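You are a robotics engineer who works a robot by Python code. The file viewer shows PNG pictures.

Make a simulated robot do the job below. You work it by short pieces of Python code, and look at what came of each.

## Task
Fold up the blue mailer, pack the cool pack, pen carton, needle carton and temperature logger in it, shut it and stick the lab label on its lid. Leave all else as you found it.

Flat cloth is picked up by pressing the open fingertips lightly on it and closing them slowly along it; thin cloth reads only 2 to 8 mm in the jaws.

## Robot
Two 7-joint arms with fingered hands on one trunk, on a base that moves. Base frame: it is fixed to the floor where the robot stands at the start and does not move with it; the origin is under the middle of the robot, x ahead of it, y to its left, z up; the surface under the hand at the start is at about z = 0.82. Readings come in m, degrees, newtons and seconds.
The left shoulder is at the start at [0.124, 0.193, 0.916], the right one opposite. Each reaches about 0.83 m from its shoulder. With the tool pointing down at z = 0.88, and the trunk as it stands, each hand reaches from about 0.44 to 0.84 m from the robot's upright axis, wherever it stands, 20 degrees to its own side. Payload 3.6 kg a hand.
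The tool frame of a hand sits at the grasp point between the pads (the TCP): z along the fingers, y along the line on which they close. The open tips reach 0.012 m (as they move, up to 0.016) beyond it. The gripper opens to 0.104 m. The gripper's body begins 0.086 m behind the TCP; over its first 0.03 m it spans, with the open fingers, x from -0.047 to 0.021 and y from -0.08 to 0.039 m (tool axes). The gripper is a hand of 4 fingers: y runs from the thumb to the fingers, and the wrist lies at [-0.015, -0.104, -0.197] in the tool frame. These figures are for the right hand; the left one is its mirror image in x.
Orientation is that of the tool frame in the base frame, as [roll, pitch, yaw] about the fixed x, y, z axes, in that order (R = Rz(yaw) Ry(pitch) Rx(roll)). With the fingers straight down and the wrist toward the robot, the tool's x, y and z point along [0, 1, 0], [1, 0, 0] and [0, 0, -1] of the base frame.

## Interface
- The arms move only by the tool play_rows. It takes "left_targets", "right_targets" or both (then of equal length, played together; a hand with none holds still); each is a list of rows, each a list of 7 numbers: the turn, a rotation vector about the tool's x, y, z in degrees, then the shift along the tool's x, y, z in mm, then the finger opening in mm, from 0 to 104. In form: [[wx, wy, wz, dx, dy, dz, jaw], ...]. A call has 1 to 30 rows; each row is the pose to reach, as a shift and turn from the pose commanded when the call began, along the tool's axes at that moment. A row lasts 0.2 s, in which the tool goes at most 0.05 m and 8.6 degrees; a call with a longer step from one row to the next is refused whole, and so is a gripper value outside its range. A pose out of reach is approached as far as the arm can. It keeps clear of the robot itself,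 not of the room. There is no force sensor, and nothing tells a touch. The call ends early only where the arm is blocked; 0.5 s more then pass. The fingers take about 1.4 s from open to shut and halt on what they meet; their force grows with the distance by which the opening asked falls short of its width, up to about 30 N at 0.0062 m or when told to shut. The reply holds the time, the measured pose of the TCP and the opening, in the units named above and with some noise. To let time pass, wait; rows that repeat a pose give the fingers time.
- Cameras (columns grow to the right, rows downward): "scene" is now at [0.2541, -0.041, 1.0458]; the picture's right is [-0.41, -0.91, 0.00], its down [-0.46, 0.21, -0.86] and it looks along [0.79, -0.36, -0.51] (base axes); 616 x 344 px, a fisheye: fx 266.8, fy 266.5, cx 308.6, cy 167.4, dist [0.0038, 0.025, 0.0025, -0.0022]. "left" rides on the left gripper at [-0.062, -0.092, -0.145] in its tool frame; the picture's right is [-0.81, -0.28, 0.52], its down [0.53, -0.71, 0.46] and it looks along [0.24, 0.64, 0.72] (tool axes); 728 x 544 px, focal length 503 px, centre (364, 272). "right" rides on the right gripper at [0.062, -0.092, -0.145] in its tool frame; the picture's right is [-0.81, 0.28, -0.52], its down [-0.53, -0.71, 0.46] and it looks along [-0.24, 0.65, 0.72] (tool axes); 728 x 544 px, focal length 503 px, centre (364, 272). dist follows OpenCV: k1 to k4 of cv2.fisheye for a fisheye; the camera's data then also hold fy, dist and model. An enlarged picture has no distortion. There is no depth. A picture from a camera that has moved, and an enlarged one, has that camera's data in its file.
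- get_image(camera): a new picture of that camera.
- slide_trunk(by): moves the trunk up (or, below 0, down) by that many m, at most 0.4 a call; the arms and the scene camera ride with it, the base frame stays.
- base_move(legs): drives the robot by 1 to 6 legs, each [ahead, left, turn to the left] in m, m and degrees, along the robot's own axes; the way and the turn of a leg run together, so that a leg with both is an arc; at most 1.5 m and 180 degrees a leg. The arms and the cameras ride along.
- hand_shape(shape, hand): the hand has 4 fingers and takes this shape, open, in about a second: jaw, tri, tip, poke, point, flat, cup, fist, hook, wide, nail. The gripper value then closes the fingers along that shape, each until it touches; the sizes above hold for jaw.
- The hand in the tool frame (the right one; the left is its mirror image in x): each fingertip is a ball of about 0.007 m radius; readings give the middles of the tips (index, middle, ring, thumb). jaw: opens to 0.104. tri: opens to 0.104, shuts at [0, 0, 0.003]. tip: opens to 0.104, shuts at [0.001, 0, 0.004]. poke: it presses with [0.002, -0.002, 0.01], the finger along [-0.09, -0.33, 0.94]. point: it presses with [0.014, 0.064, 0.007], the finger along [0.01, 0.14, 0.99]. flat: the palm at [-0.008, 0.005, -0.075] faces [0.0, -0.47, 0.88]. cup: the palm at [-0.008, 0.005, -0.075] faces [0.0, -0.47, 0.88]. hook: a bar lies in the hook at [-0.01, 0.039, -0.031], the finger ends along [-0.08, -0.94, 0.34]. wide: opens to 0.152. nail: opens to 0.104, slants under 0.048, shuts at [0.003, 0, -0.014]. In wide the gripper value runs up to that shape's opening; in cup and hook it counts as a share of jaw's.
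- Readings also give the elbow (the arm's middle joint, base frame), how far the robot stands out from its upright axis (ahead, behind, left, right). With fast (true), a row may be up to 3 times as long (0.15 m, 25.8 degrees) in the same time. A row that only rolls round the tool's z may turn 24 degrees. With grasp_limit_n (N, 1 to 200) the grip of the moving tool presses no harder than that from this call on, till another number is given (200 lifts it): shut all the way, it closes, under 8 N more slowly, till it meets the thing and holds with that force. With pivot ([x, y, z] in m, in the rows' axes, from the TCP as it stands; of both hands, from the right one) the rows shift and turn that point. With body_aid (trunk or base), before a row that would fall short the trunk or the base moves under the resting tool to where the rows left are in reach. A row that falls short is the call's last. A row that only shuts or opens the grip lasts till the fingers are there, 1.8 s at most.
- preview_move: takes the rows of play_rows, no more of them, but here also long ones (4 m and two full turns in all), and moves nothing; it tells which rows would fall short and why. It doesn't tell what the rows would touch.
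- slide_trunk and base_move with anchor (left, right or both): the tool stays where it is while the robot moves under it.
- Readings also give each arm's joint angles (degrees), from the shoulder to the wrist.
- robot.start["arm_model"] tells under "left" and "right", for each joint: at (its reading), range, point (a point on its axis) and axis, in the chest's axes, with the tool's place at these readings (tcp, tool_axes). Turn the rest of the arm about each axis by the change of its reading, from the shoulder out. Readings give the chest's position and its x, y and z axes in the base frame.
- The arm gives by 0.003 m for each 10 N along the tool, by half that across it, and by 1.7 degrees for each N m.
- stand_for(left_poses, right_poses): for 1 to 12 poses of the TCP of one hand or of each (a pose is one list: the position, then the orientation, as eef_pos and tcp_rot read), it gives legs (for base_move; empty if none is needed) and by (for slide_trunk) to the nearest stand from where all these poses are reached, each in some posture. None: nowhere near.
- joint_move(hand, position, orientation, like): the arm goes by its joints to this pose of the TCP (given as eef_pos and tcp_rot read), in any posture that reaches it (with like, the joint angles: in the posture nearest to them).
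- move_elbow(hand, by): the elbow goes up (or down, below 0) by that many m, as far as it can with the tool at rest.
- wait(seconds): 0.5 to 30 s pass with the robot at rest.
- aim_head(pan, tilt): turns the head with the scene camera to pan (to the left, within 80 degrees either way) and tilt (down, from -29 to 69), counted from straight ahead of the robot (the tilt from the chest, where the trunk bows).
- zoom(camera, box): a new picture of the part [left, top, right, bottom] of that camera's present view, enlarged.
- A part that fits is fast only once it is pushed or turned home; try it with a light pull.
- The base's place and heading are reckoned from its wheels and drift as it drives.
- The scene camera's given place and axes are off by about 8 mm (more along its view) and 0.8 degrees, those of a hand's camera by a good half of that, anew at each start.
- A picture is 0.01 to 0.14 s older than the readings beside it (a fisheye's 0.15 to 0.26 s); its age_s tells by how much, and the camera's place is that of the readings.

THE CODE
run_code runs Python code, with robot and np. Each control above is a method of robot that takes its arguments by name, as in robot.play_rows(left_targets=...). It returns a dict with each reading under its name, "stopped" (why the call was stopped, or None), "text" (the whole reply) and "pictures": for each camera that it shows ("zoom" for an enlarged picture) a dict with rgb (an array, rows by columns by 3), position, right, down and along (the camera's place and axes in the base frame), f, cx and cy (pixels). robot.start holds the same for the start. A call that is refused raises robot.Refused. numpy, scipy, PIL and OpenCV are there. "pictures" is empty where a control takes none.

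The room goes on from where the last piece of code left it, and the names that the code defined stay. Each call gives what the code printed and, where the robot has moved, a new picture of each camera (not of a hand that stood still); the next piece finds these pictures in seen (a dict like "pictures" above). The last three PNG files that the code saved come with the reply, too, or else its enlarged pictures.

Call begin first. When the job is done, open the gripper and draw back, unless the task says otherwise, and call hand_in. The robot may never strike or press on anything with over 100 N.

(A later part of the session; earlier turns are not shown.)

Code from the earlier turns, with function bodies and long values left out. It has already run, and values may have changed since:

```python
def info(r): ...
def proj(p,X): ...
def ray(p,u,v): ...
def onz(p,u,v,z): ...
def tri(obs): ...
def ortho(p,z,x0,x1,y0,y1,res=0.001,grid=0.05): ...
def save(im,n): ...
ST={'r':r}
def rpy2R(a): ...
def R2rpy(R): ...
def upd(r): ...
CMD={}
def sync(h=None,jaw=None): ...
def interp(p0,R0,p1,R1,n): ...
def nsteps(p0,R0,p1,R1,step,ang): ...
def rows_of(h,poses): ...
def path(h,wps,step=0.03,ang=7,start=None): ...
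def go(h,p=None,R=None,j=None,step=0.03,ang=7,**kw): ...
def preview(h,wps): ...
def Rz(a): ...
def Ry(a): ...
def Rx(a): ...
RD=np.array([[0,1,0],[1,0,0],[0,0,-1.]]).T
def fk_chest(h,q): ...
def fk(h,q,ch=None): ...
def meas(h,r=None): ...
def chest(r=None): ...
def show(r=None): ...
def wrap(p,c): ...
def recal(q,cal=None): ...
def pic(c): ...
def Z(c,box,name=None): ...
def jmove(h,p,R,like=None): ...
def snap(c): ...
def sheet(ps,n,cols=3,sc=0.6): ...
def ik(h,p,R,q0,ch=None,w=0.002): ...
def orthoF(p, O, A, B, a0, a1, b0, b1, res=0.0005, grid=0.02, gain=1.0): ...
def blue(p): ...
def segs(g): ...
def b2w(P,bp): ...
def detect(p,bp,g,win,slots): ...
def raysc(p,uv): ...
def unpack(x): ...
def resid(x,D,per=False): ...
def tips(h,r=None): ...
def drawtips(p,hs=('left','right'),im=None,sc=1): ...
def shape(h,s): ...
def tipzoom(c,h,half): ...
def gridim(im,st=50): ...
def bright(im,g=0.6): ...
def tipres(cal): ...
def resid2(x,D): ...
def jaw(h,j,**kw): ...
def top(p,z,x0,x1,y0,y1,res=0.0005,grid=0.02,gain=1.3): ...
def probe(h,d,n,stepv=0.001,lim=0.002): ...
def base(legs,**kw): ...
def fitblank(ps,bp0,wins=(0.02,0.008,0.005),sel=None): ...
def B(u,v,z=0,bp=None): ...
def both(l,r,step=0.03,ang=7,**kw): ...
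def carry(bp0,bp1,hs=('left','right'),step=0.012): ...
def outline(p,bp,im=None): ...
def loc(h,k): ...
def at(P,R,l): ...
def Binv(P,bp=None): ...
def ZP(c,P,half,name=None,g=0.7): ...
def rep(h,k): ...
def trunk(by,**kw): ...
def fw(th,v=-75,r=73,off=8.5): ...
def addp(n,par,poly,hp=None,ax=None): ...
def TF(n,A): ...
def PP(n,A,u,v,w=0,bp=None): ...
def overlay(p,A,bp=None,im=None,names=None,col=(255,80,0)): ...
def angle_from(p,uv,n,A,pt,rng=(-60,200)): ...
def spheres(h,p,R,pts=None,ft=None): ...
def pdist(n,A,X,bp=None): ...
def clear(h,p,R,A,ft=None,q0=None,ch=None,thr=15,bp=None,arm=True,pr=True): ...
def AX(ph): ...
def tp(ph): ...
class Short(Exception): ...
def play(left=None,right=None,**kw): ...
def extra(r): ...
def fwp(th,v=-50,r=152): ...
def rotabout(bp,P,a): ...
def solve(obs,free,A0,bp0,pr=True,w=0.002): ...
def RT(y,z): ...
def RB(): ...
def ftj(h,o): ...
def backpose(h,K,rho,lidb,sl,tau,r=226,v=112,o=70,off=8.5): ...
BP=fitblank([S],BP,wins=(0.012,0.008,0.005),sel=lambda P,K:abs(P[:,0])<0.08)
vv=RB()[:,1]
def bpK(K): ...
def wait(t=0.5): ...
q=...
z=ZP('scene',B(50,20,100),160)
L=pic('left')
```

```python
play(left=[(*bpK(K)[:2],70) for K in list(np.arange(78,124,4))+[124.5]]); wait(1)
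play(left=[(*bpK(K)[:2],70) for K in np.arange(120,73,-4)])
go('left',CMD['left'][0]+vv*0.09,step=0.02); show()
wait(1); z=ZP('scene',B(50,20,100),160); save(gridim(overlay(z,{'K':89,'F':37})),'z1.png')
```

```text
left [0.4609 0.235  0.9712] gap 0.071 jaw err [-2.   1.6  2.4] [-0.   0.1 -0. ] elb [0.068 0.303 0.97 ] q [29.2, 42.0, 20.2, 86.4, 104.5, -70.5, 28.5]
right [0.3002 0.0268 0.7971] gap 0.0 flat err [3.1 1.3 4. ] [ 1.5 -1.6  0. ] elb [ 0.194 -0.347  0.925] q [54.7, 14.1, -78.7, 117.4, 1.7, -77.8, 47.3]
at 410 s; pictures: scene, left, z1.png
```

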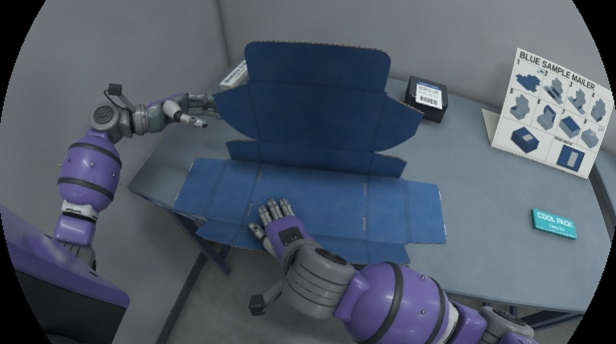

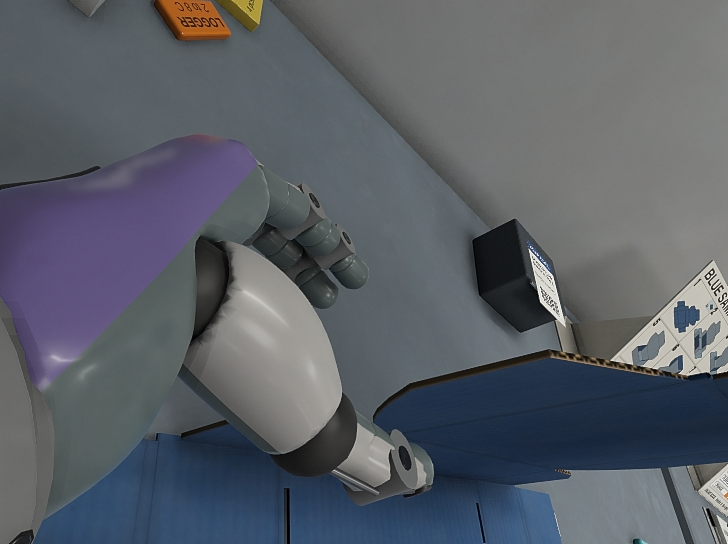

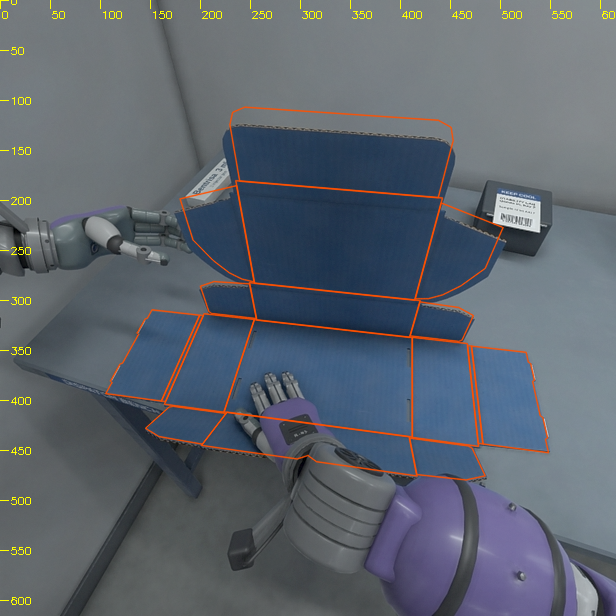

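```python
wait(3)
z=ZP('scene',B(50,20,100),160); L=pic('left')
obs=[(z,'T',(402.5,92),(243,124)),(z,'T',(402.5,-92),(436,138)),(z,'WL',(294,188.5),(175,212)),(z,'WR',(294,-188.5),(505,241)),(z,'eKR',(146,-200),(474,319)),(z,'eKL',(146,200),(199,288)),(L,'WL',(294,188.5),(550,353)),(L,'eKR',(146,-200),(569,473))]
A,_=solve(obs,['K','lid','T'],{'K':95,'F':37},BP)
save(gridim(overlay(z,A)),'z1.png'); save(gridim(overlay(L,A)),'z2.png')
```

```text
{'K': 94.2, 'F': 37.0, 'lid': 2.6, 'T': -7.4} [0.4223 0.0146 0.8213 9.9801] res [6.4 2.7 3.3 1.3 1.4 1.1 1.3 4.8]
at 413 s; pictures: scene, z1.png, z2.png
```

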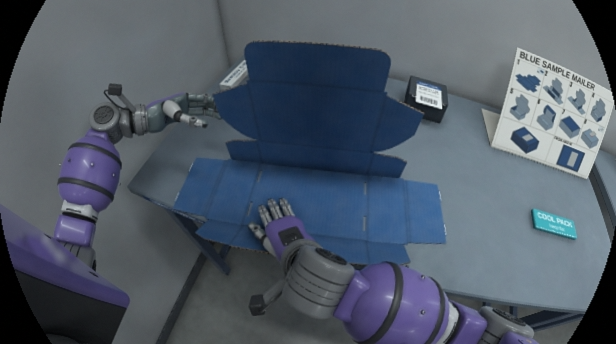

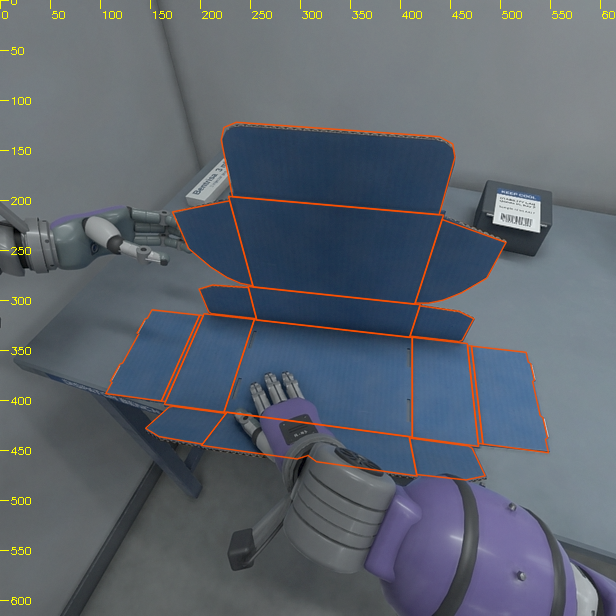

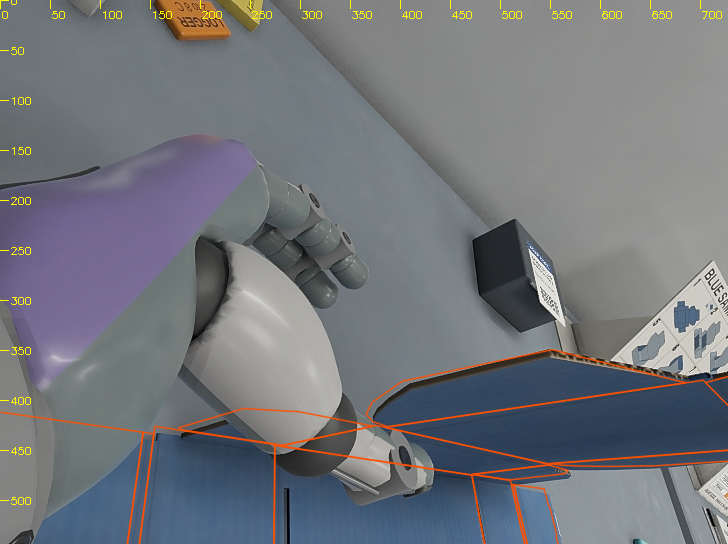

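```python
def lidpose(h,K,lb,tau=10,r=224,v=122,w=0):
    s=1 if h=='left' else -1; rho=K+lb
    R=RB()@RT([np.sin(np.radians(rho)),0,-np.cos(np.radians(rho))],[0,-s,0])@Ry(tau*s)
    return PP('lid',{'K':K,'lid':lb},r,s*v,w),R
p,R=lidpose('left',94,1)
go('left',p+vv*0.09,R,j=50); sync('left'); go('left',p,R,step=0.02); jaw('left',14)
print(Binv(tips('left')).round(0))
def swing(h,K0,K1,lb0,lb1,j,n=None,**kw):
    n=n or int(abs(K1-K0)/2.5)+1
    play(**{h:[(*lidpose(h,K0+(K1-K0)*t,lb0+(lb1-lb0)*t,**kw),j) for t in np.arange(1,n+1)/n]})
swing('left',94,62,1,-9,14); wait(1.5)
z=ZP('scene',B(50,20,100),160); save(gridim(overlay(z,{'K':64,'lid':-9,'F':37})),'z1.png')
swing('left',62,89,-9,0,14); jaw('left',60); go('left',CMD['left'][0]+vv*0.09,step=0.02); wait(1.5)
z=ZP('scene',B(50,20,100),160); save(gridim(overlay(z,{'K':89,'F':37})),'z2.png')
L=pic('left'); save(gridim(overlay(L,{'K':89,'F':37})),'z3.png')
```

```text
[[ 85. 118. 151.]
 [ 87. 121. 134.]
 [ 89. 128. 119.]
 [ 57. 120. 143.]]
at 428 s; pictures: scene, left, z1.png, z2.png, z3.png
```

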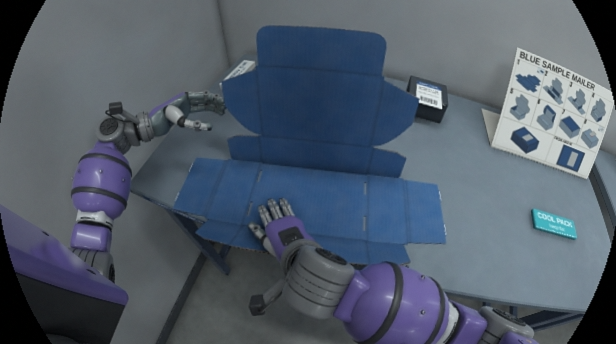

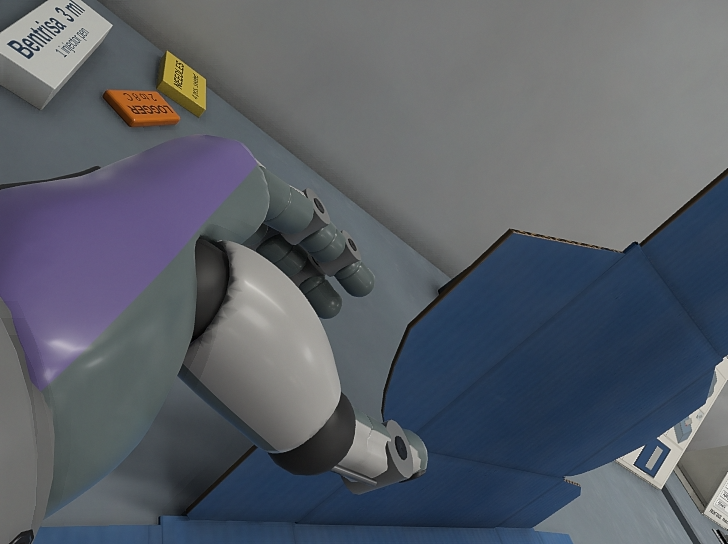

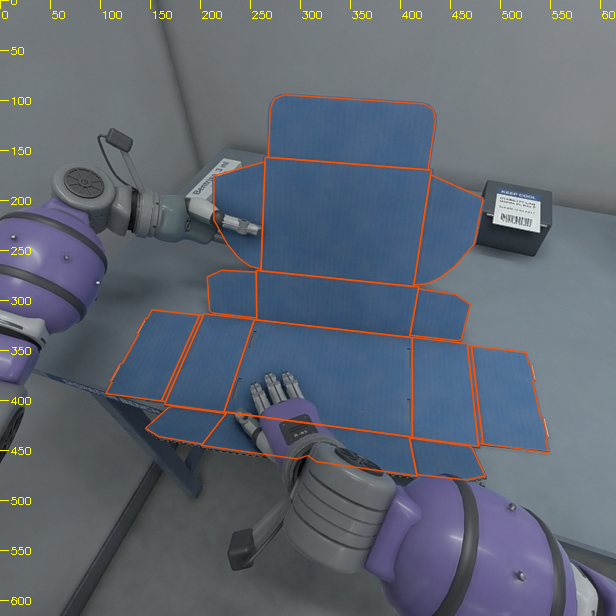

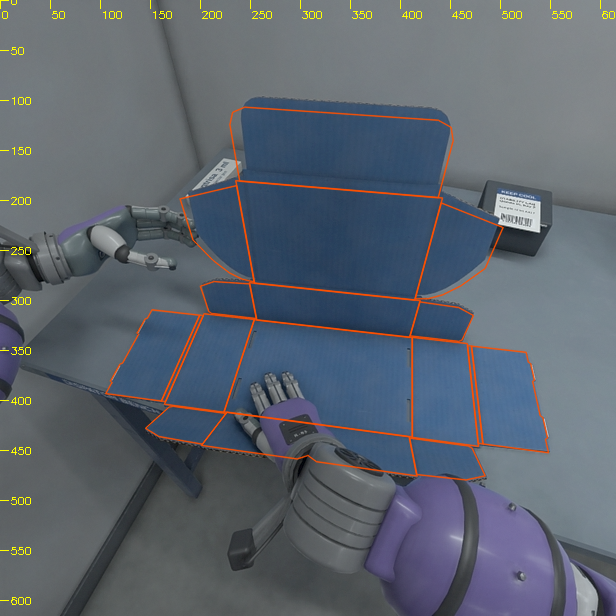

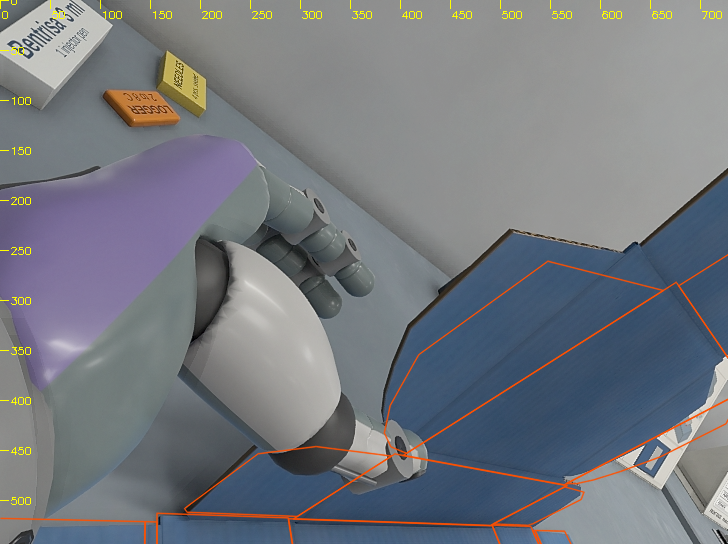

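```python
obs=[(z,'T',(402.5,92),(254,98)),(z,'T',(402.5,-92),(434,109)),(z,'WR',(294,-188.5),(496,220)),(z,'eKR',(146,-200),(472,311)),(z,'eKL',(146,200),(200,285)),(L,'WL',(294,188.5),(511,231)),(L,'lid',(324,114.5),(636,243)),(L,'eKR',(146,-200),(580,487))]
A,_=solve(obs,['K','lid','WL'],{'K':87,'F':37},BP)
wait(10)
z=ZP('scene',B(50,20,100),160); L=pic('left')
save(gridim(overlay(z,A)),'z1.png'); save(gridim(overlay(L,A)),'z2.png')
```

```text
{'K': 82.4, 'F': 37.0, 'lid': 1.2, 'WL': 1.2} [0.4223 0.0146 0.8213 9.9801] res [2.3 2.1 5.  0.7 4.4 3.4 1.1 5.9]
at 438 s; pictures: scene, z1.png, z2.png
```

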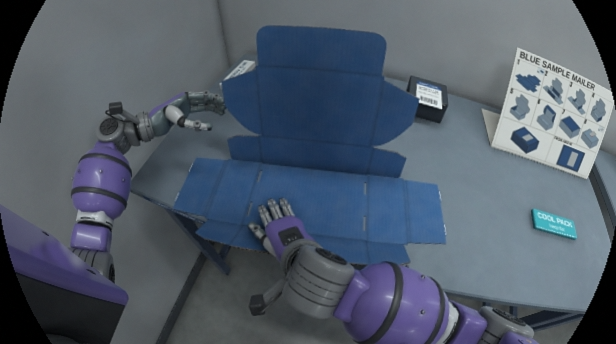

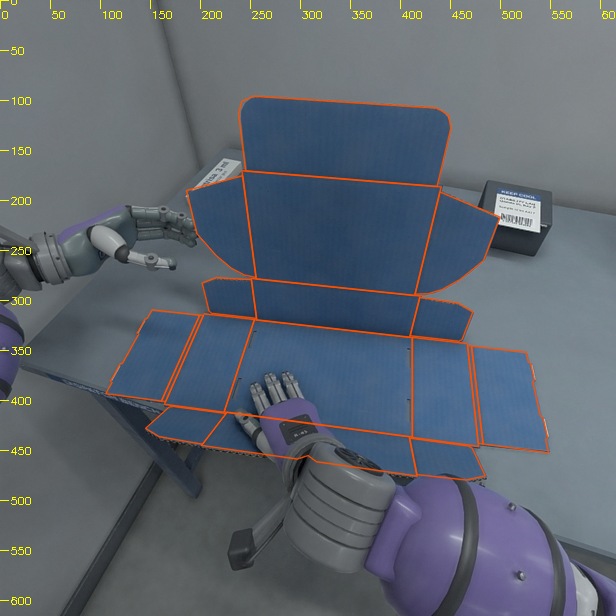

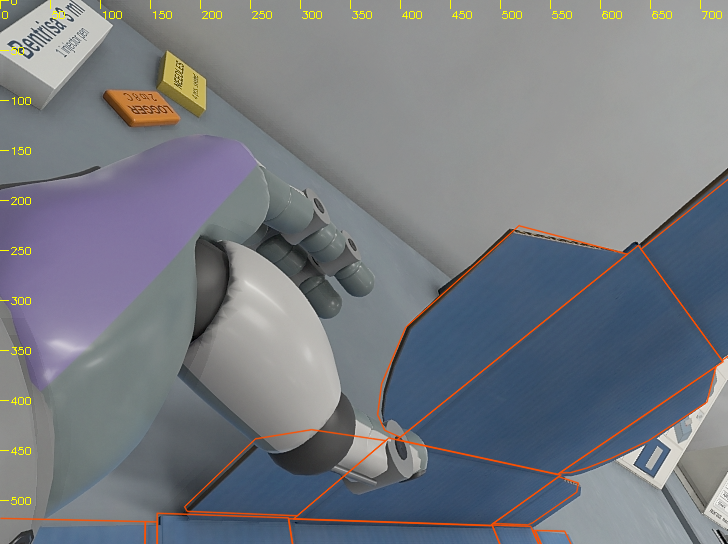

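```python
def nudge(h,K0,K1,lb1):
    p,R=lidpose(h,K0,0); sg=1 if h=='left' else -1; v_=RB()[:,1]*sg
    go(h,p+v_*0.09,R,j=50); go(h,p,R,step=0.02); jaw(h,14)
    swing(h,K0,K1,0,lb1,14); wait(1); swing(h,K1,K0+3,lb1,0,14); jaw(h,60); go(h,CMD[h][0]+v_*0.09,step=0.02); wait(1)
nudge('left',83,108,7)
z=ZP('scene',B(50,20,100),160); L=pic('left')
save(gridim(overlay(z,{'K':87,'F':37,'lid':1})),'z1.png'); save(gridim(overlay(L,{'K':87,'F':37,'lid':1})),'z2.png')
```

```text
at 451 s; pictures: scene, left, z1.png, z2.png
```

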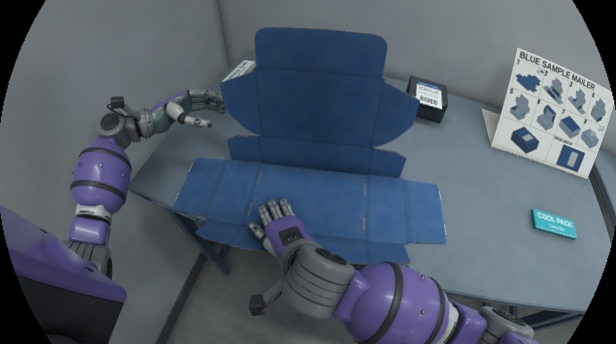

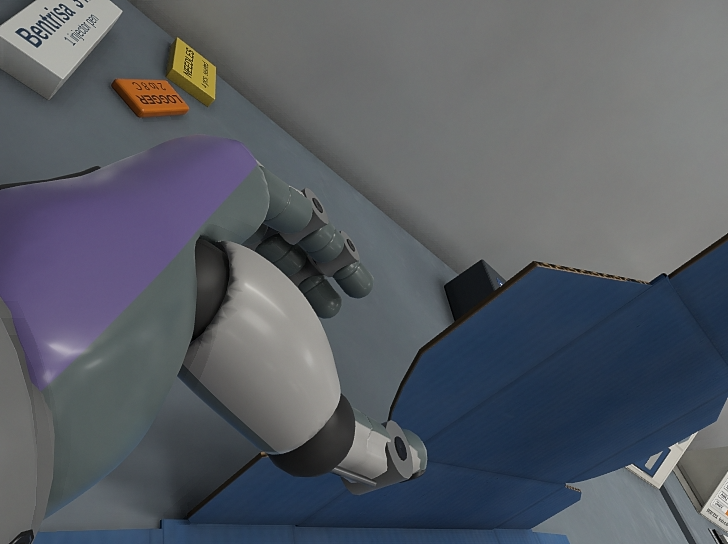

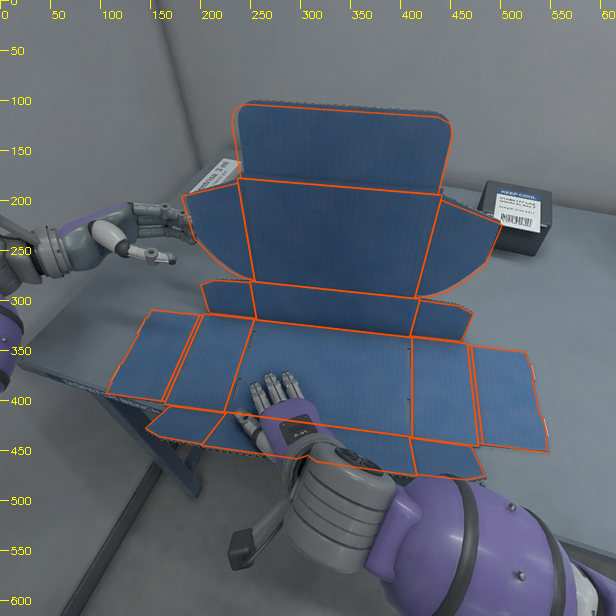

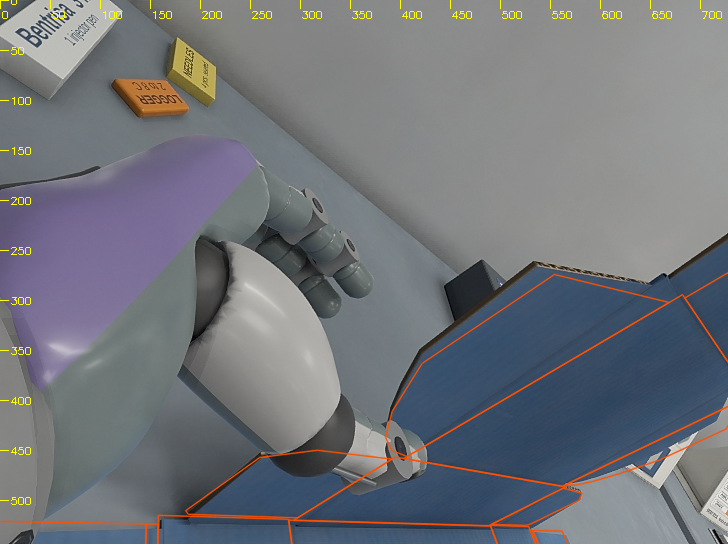

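```python
nudge('left',85,118,7)
z=ZP('scene',B(50,20,100),160); L=pic('left')
save(gridim(overlay(z,{'K':87,'F':37,'lid':1})),'z1.png'); save(gridim(overlay(L,{'K':87,'F':37,'lid':1})),'z2.png')
```

```text
at 466 s; pictures: scene, left, z1.png, z2.png
```

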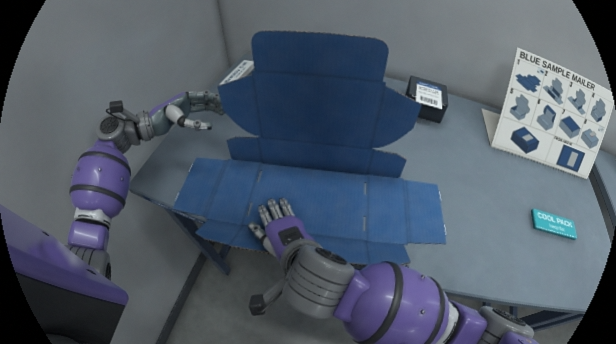

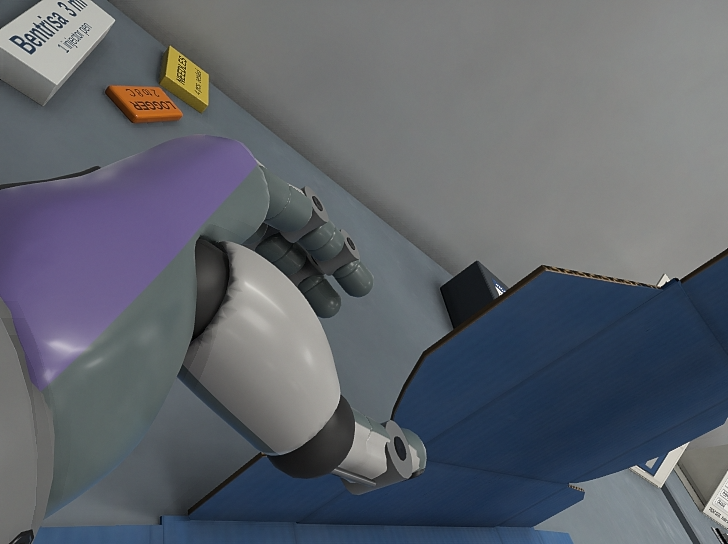

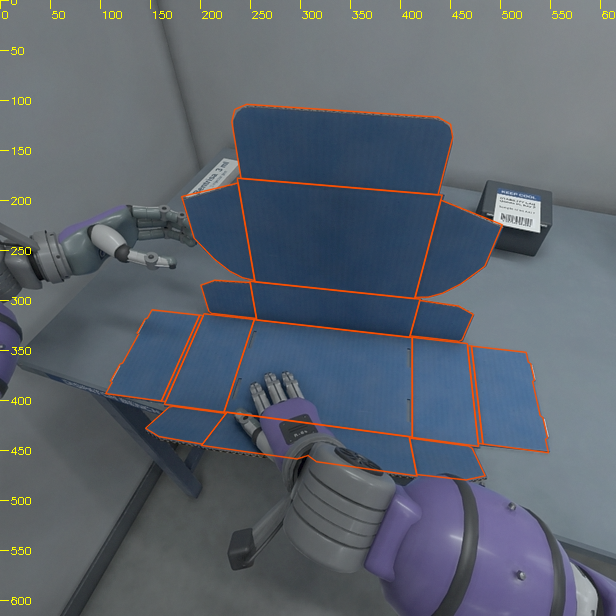

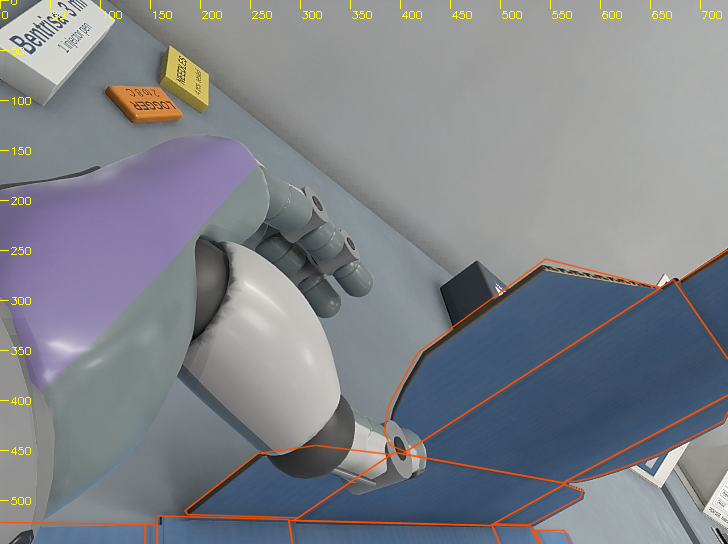

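```python
AS={'K':87.3,'lid':1,'F':37}
go('right',CMD['right'][0]+[0,0,0.015],step=0.005); go('right',CMD['right'][0]+[0.0,-0.03,0.09],step=0.02)
go('left',CMD['left'][0]+vv*0.03+[-0.05,0,0.03]); go('left',[0.37,0.28,1.0],Rz(-60)@RD); show()
base([[-0.17,0.065,0]])
shape('left','flat'); shape('right','nail'); jaw('right',52); 
upd(robot.aim_head(pan=5,tilt=42)); wait(0.7)
S=pic('scene'); BP=fitblank([S],BP,wins=(0.012,0.008,0.005),sel=lambda P,K:abs(P[:,0])<0.08)
z=ZP('scene',B(30,0,80),130); save(gridim(overlay(z,AS)),'z1.png')
lm=loc('left',1); rt=loc('right',3)
RL=RB()@Rz(-80)@Ry(5)@RD; Rn=RB()@Rz(20)@Ry(-20)@RD
pL=at(B(42,-5,9),RL,lm)
for F in (33,90,124):
    A={**AS,'F':F}; clear('left',pL,RL,A,ST['r']['left_fingertips'],thr=15); clear('right',fwp(F,-30),Rn,A,ST['r']['right_fingertips'],thr=10)
    a_=spheres('left',pL,RL,None,ST['r']['left_fingertips']); b_=spheres('right',fwp(F,-30),Rn,None,ST['r']['right_fingertips'])
    print('  hands',min((round((np.linalg.norm(s[1]-t[1])-s[2]-t[2])*1000),s[0],t[0]) for s in a_ for t in b_))
```

```text
left [0.3708 0.2801 0.9986] gap 0.0574 jaw err [ 0.8  0.1 -1.4] [-0.1 -0.  -0.2] elb [0.071 0.367 1.06 ] q [34.3, 61.7, 18.4, 103.6, 95.8, -97.3, -46.5]
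right [ 0.2977 -0.0028  0.8977] gap 0.0 flat err [ 0.6  1.7 -0.4] [ 0.3  0.1 -0.1] elb [ 0.227 -0.345  0.949] q [61.3, 13.6, -70.2, 132.6, 14.2, -97.0, 45.0]
robot [-0.2035 -0.0414  0.    ] 0.5999999999999996 None [0.469, 0.26, 0.572, 0.313]
fit [420.63  14.5   10.35] 25 0.11
('q', [77, 15, -25, 48, 57, -80, -64], 'e 0 0.0', 'elb', [0.11, 0.22, 1.03]) {'f0/base': 5, 'f1/base': -1, 'f2/base': 5, 'f2/K': 10, 'f0/table': 8, 'f1/table': 2, 'f2/table': 8}
('q', [60, 30, -60, 111, 10, -54, 43], 'e 0 0.0', 'elb', [0.04, -0.37, 0.97]) {'th/F': -3}
  hands (67, 'th', 'f0')
('q', [77, 15, -25, 48, 57, -80, -64], 'e 0 0.0', 'elb', [0.11, 0.22, 1.03]) {'f0/base': 5, 'f1/base': -1, 'f2/base': 5, 'f2/K': 10, 'f0/table': 8, 'f1/table': 2, 'f2/table': 8}
('q', [68, 26, -57, 102, 19, -55, 36], 'e 0 0.0', 'elb', [0.07, -0.35, 0.99]) {'th/F': 0}
  hands (54, 'th', 'f0')
('q', [77, 15, -25, 48, 57, -80, -64], 'e 0 0.0', 'elb', [0.11, 0.22, 1.03]) {'f0/base': 5, 'f1/base': -1, 'f2/base': 5, 'f2/K': 10, 'f0/table': 8, 'f1/table': 2, 'f2/table': 8}
('q', [72, 21, -58, 91, 22, -49, 32], 'e 0 0.0', 'elb', [0.09, -0.32, 1.0]) {'th/F': 0}
  hands (41, 'f0', 'f0')
at 480 s; pictures: scene, right, left, z1.png
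```

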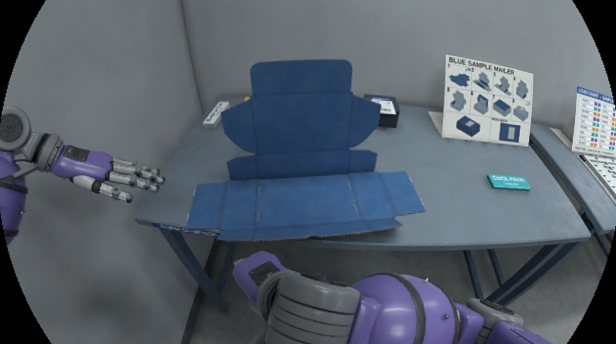

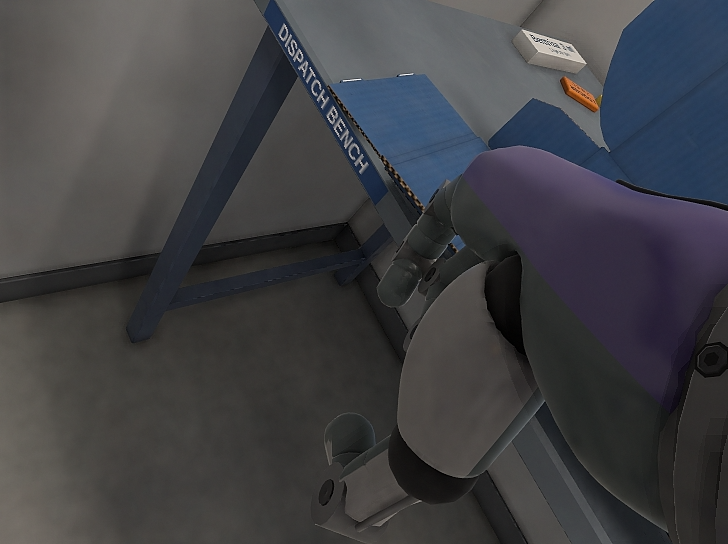

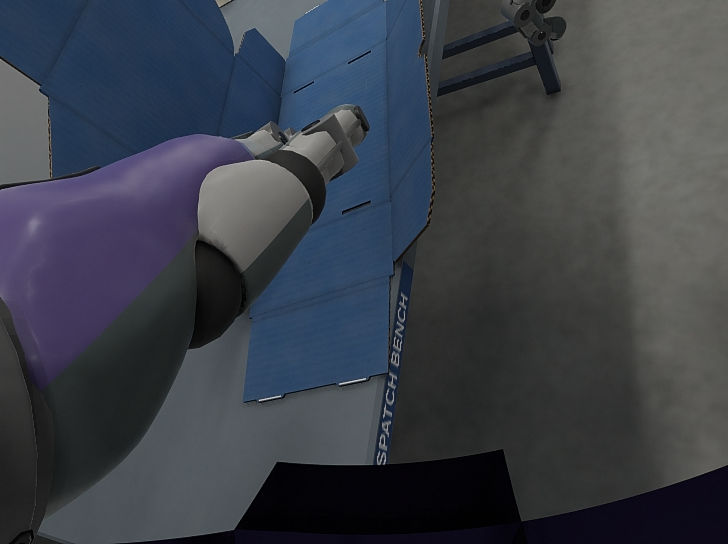

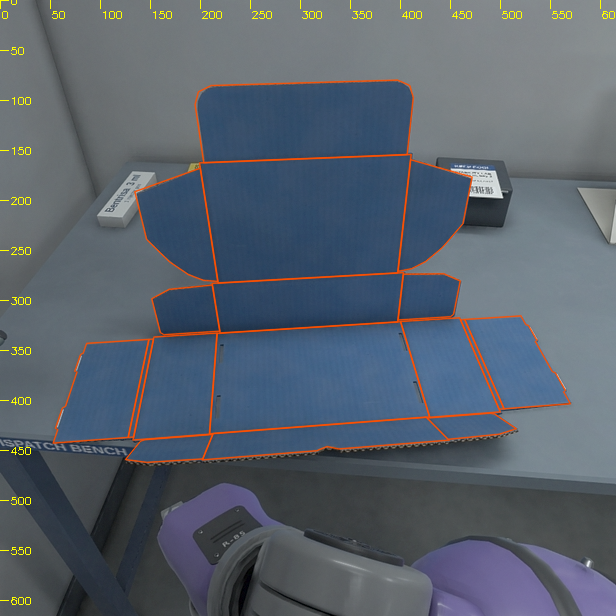

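```python
go('left',pL+[-0.03,0.08,0.11],RL); go('left',pL+[0,0,0.04],RL); sync('left'); go('left',pL+[0,0,0.008],RL,step=0.015)
for zz in (5,1,-2):
    go('left',at(B(42,-5,zz),RL,lm)); rep('left',1)
go('right',at(B(-200,-45,35),Rn,rt),Rn); sync('right')
go('right',fwp(28,-25),Rn,step=0.012)
def ffold(F0,F1,st=4): play(right=[(fwp(t,-25),Rn,52) for t in np.linspace(F0,F1,int(abs(F1-F0)/st)+2)[1:]])
ffold(28,80); rep('left',1); wait(0.5)
z=ZP('scene',B(0,0,50),110); save(gridim(overlay(z,{**AS,'F':80})),'z1.png')
```

```text
tip [42.  -7.4 10.4] err [-0.5 -0.2  0.7] [ 0.0104  0.1081 -0.0227]
tip [ 42.7 -10.3   9.7] err [ 0.7 -1.7  2.4] [ 0.0101  0.1094 -0.0233]
tip [43.  -9.   7.7] err [ 1.5 -0.7  3.5] [ 0.0097  0.1093 -0.022 ]
tip [46.3 -7.7 10.8] err [ 3.6 -3.6  7. ] [ 0.0116  0.1056 -0.0204]
at 494 s; pictures: scene, right, left, z1.png
```

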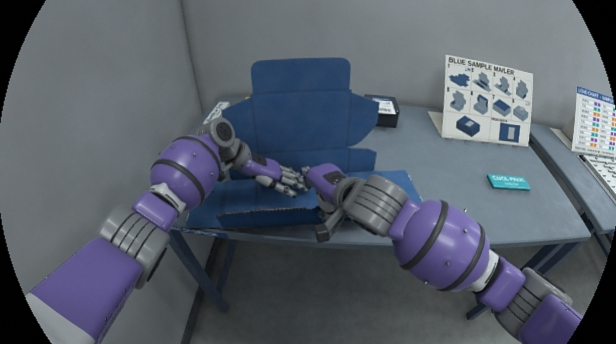

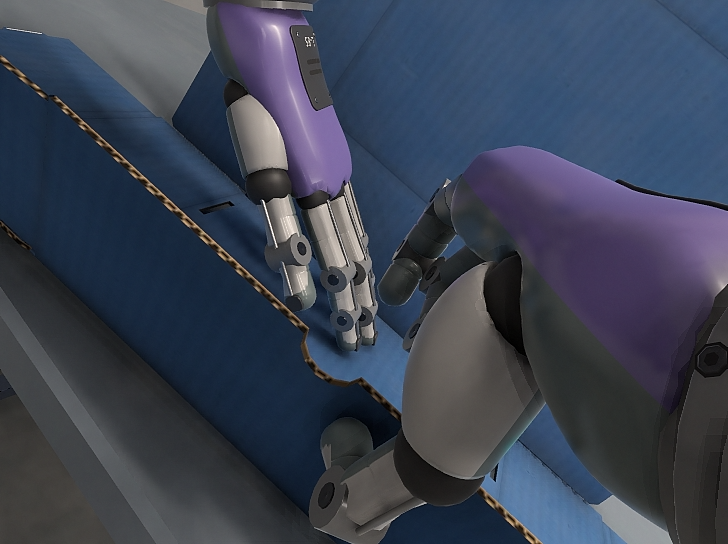

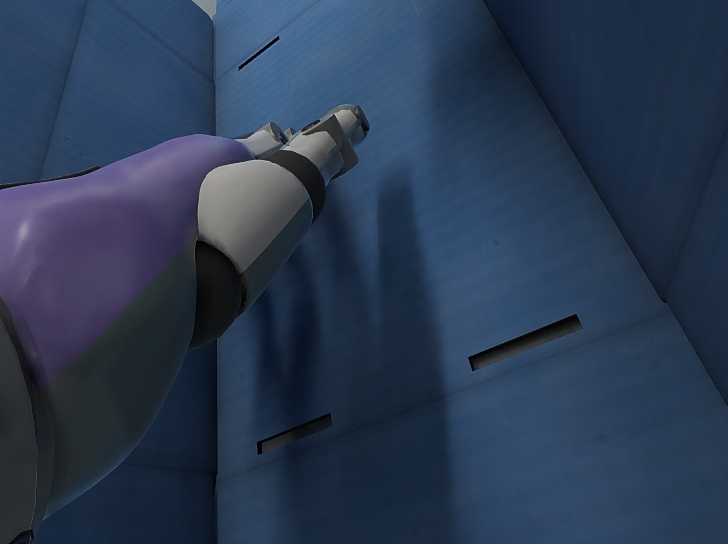

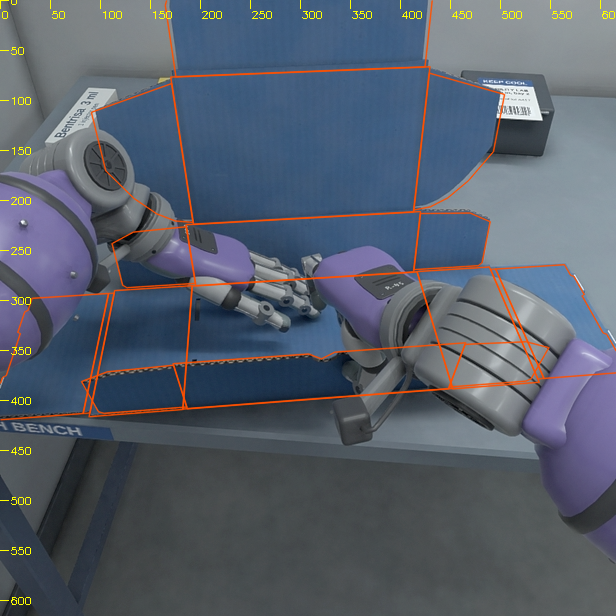

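```python
ffold(80,121); rep('left',1); rep('right',3); wait(1)
z=ZP('scene',B(0,0,50),110); save(gridim(overlay(z,{**AS,'F':121})),'z1.png')
ffold(121,74); wait(1)
z=ZP('scene',B(0,0,50),110); save(gridim(overlay(z,{**AS,'F':88})),'z2.png')
L=pic('left'); Rr=pic('right'); save(gridim(overlay(Rr,{**AS,'F':88})),'z3.png')
```

```text
tip [46.8 -8.1  8.8] err [ 4.  -3.5  6.6] [ 0.0109  0.1062 -0.019 ]
tip [-52.8 -20.4  65.1] err [ 0.1  2.  -0.5] [ 0.003  -0.0336 -0.0121]
at 501 s; pictures: scene, right, z1.png, z2.png, z3.png
```

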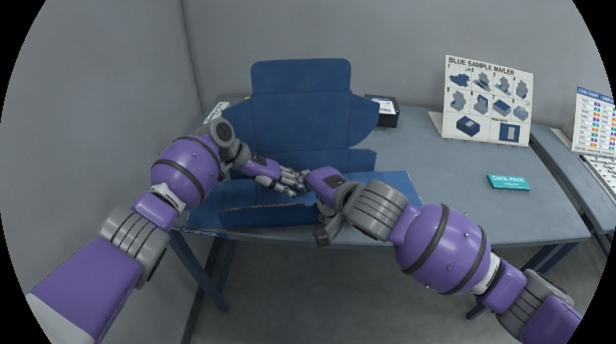

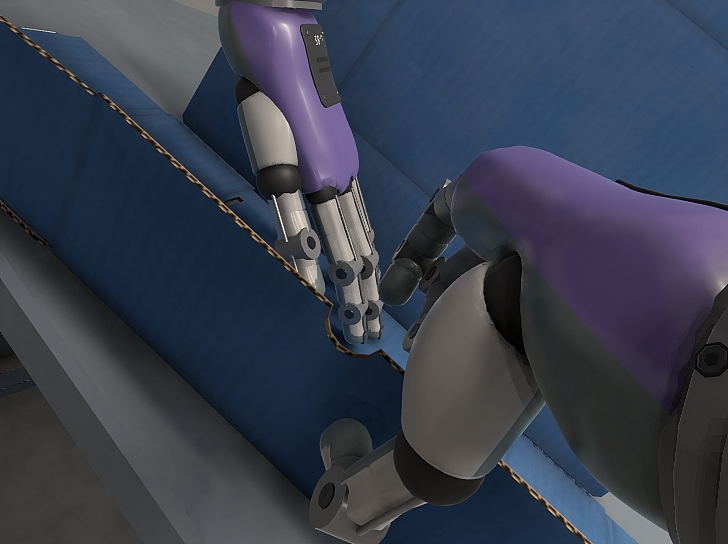

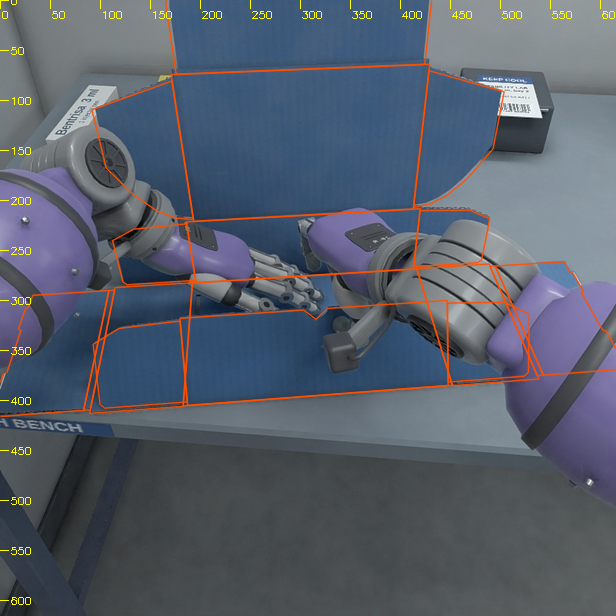

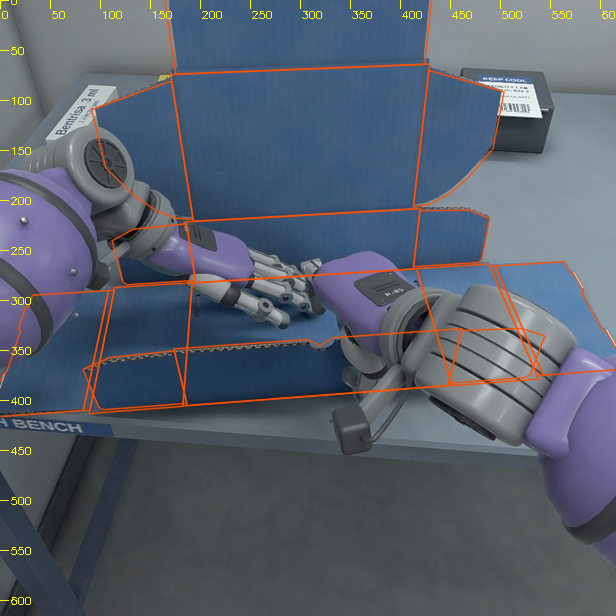

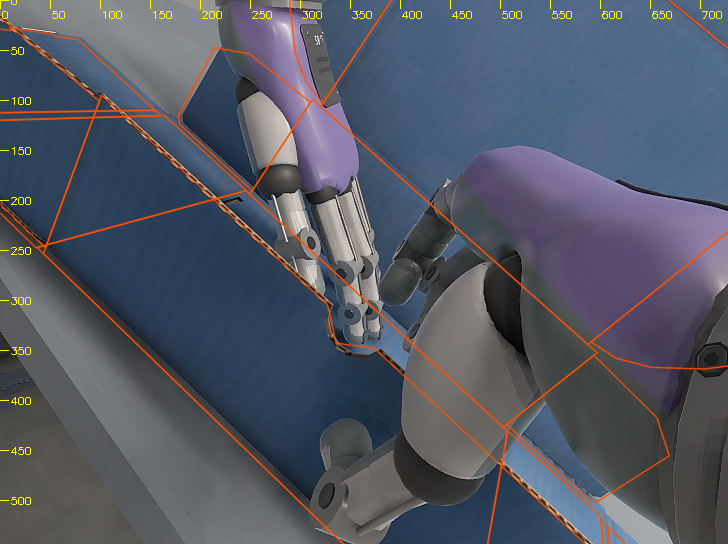

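```python
ffold(74,122.5); wait(1); ffold(122.5,70)
go('right',CMD['right'][0]+[-0.01,0,0.06],step=0.02); go('right',[0.33,-0.30,1.02],Rz(50)@RD); wait(0.7)
S=pic('scene'); Rr=pic('right'); L=pic('left')
BP=fitblank([S,Rr,L],BP,wins=(0.007,0.005),sel=lambda P,K:(abs(P[:,0])<0.08)&(P[:,0]>-0.07))
AS['F']=88
z=ZP('scene',B(0,0,50),120); save(gridim(overlay(z,AS)),'z1.png'); save(gridim(overlay(Rr,AS)),'z2.png'); save(gridim(overlay(L,AS)),'z3.png')
```

```text
fit [422.93  13.08  10.32] 24 0.58
at 513 s; pictures: scene, right, z1.png, z2.png, z3.png
```

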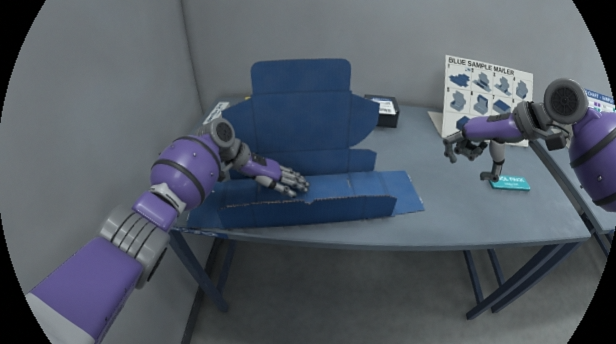

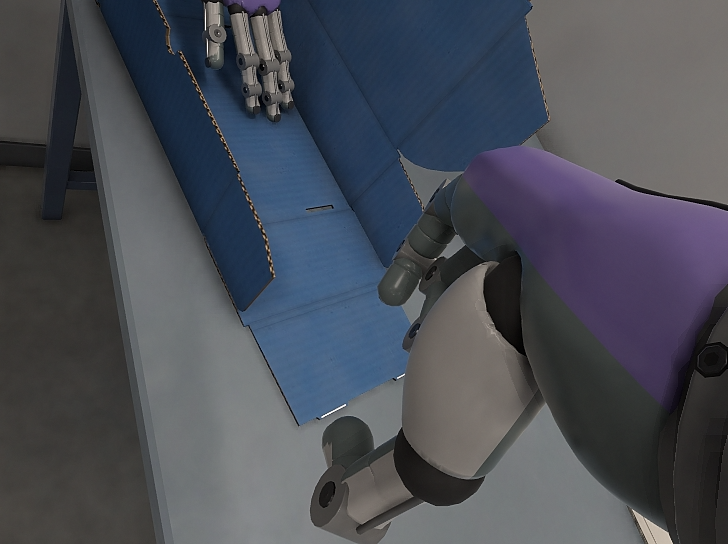

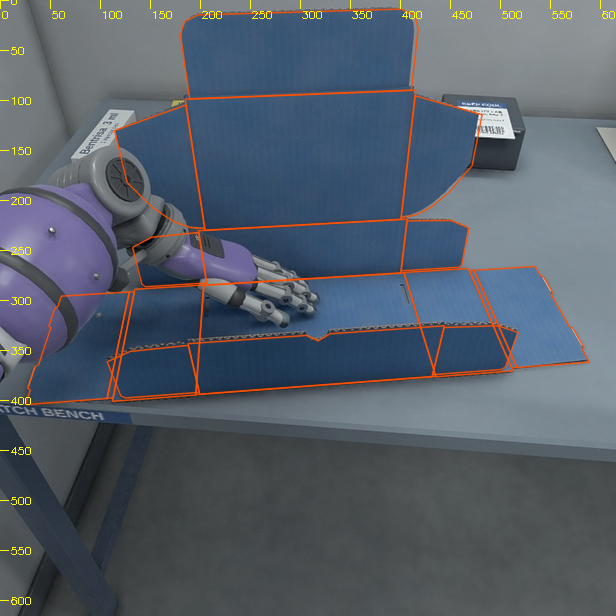

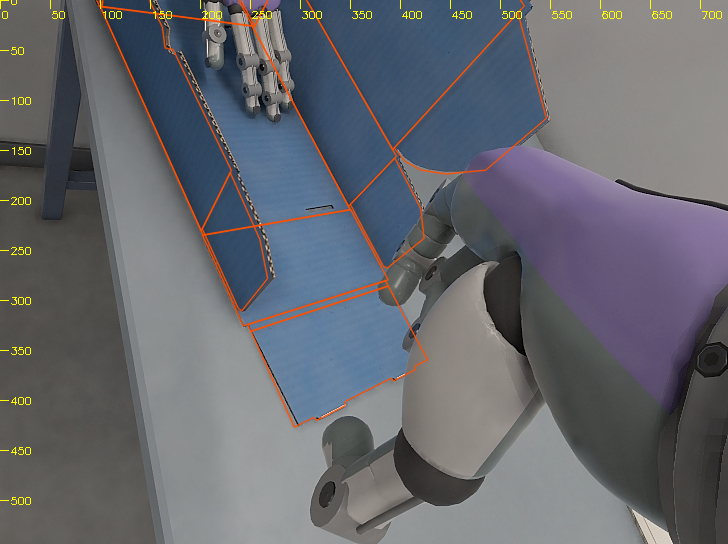

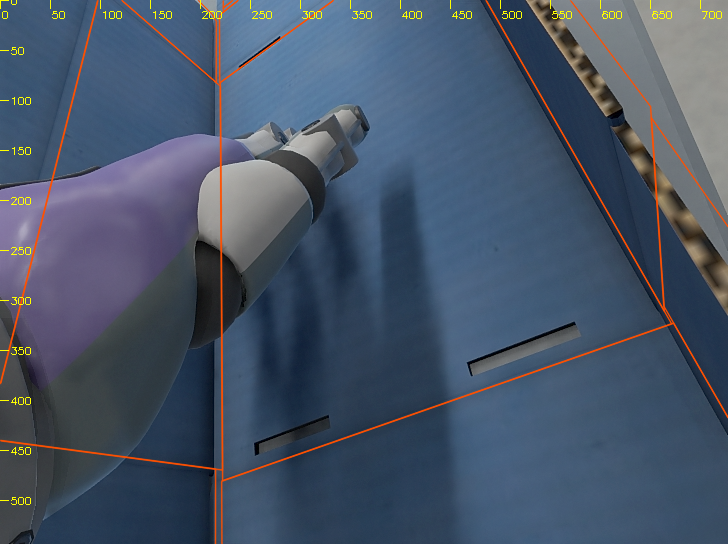

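```python
z1=Z('right',[140,0,460,330]); save(gridim(overlay(z1,AS)),'z1.png')
z2=ZP('scene',B(-30,-120,50),55); save(gridim(overlay(z2,AS)),'z2.png')
```

```text
at 513 s; pictures: z1.png, z2.png
```

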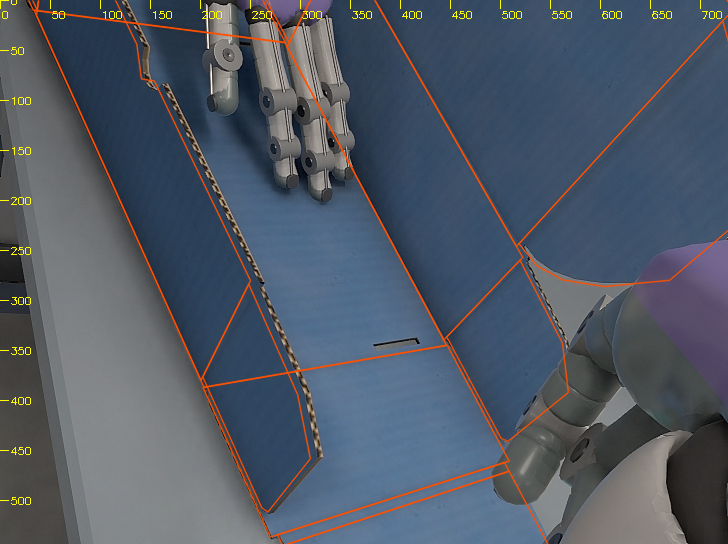

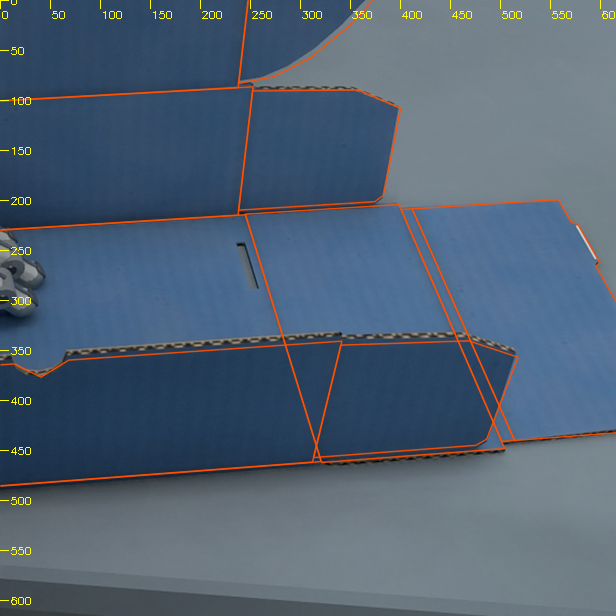

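```python
ri=loc('right',0); Ri=RB()@Rz(20)@Ry(-5)@RD
def fin(F,v=-50,r=150): return at(PP('F',{'F':F},-r,v,8.5),Ri,ri)
go('right',fin(100)+[0,0,0.05],Ri); sync('right'); go('right',fin(100),step=0.015); print(Binv(tips('right')).round(0))
play(right=[(fin(t),Ri,52) for t in np.arange(97,67,-3)]); wait(1)
z=ZP('scene',B(-30,-60,50),70); save(gridim(overlay(z,{**AS,'F':70})),'z3.png')
play(right=[(fin(t),Ri,52) for t in np.arange(74,99,4)]); go('right',CMD['right'][0]+[0,0,0.05],step=0.02)
go('right',[0.33,-0.30,1.02],Rz(50)@RD); wait(0.7)
z1=Z('right',[140,0,460,330]); save(gridim(overlay(z1,AS)),'z1.png')
z2=ZP('scene',B(-30,-120,50),55); save(gridim(overlay(z2,AS)),'z2.png')
```

```text
[[ -59.  -49.   75.]
 [ -93.  -72.  110.]
 [ -92.  -88.  115.]
 [-121.  -73.   68.]]
at 526 s; pictures: scene, z3.png, z1.png, z2.png
```

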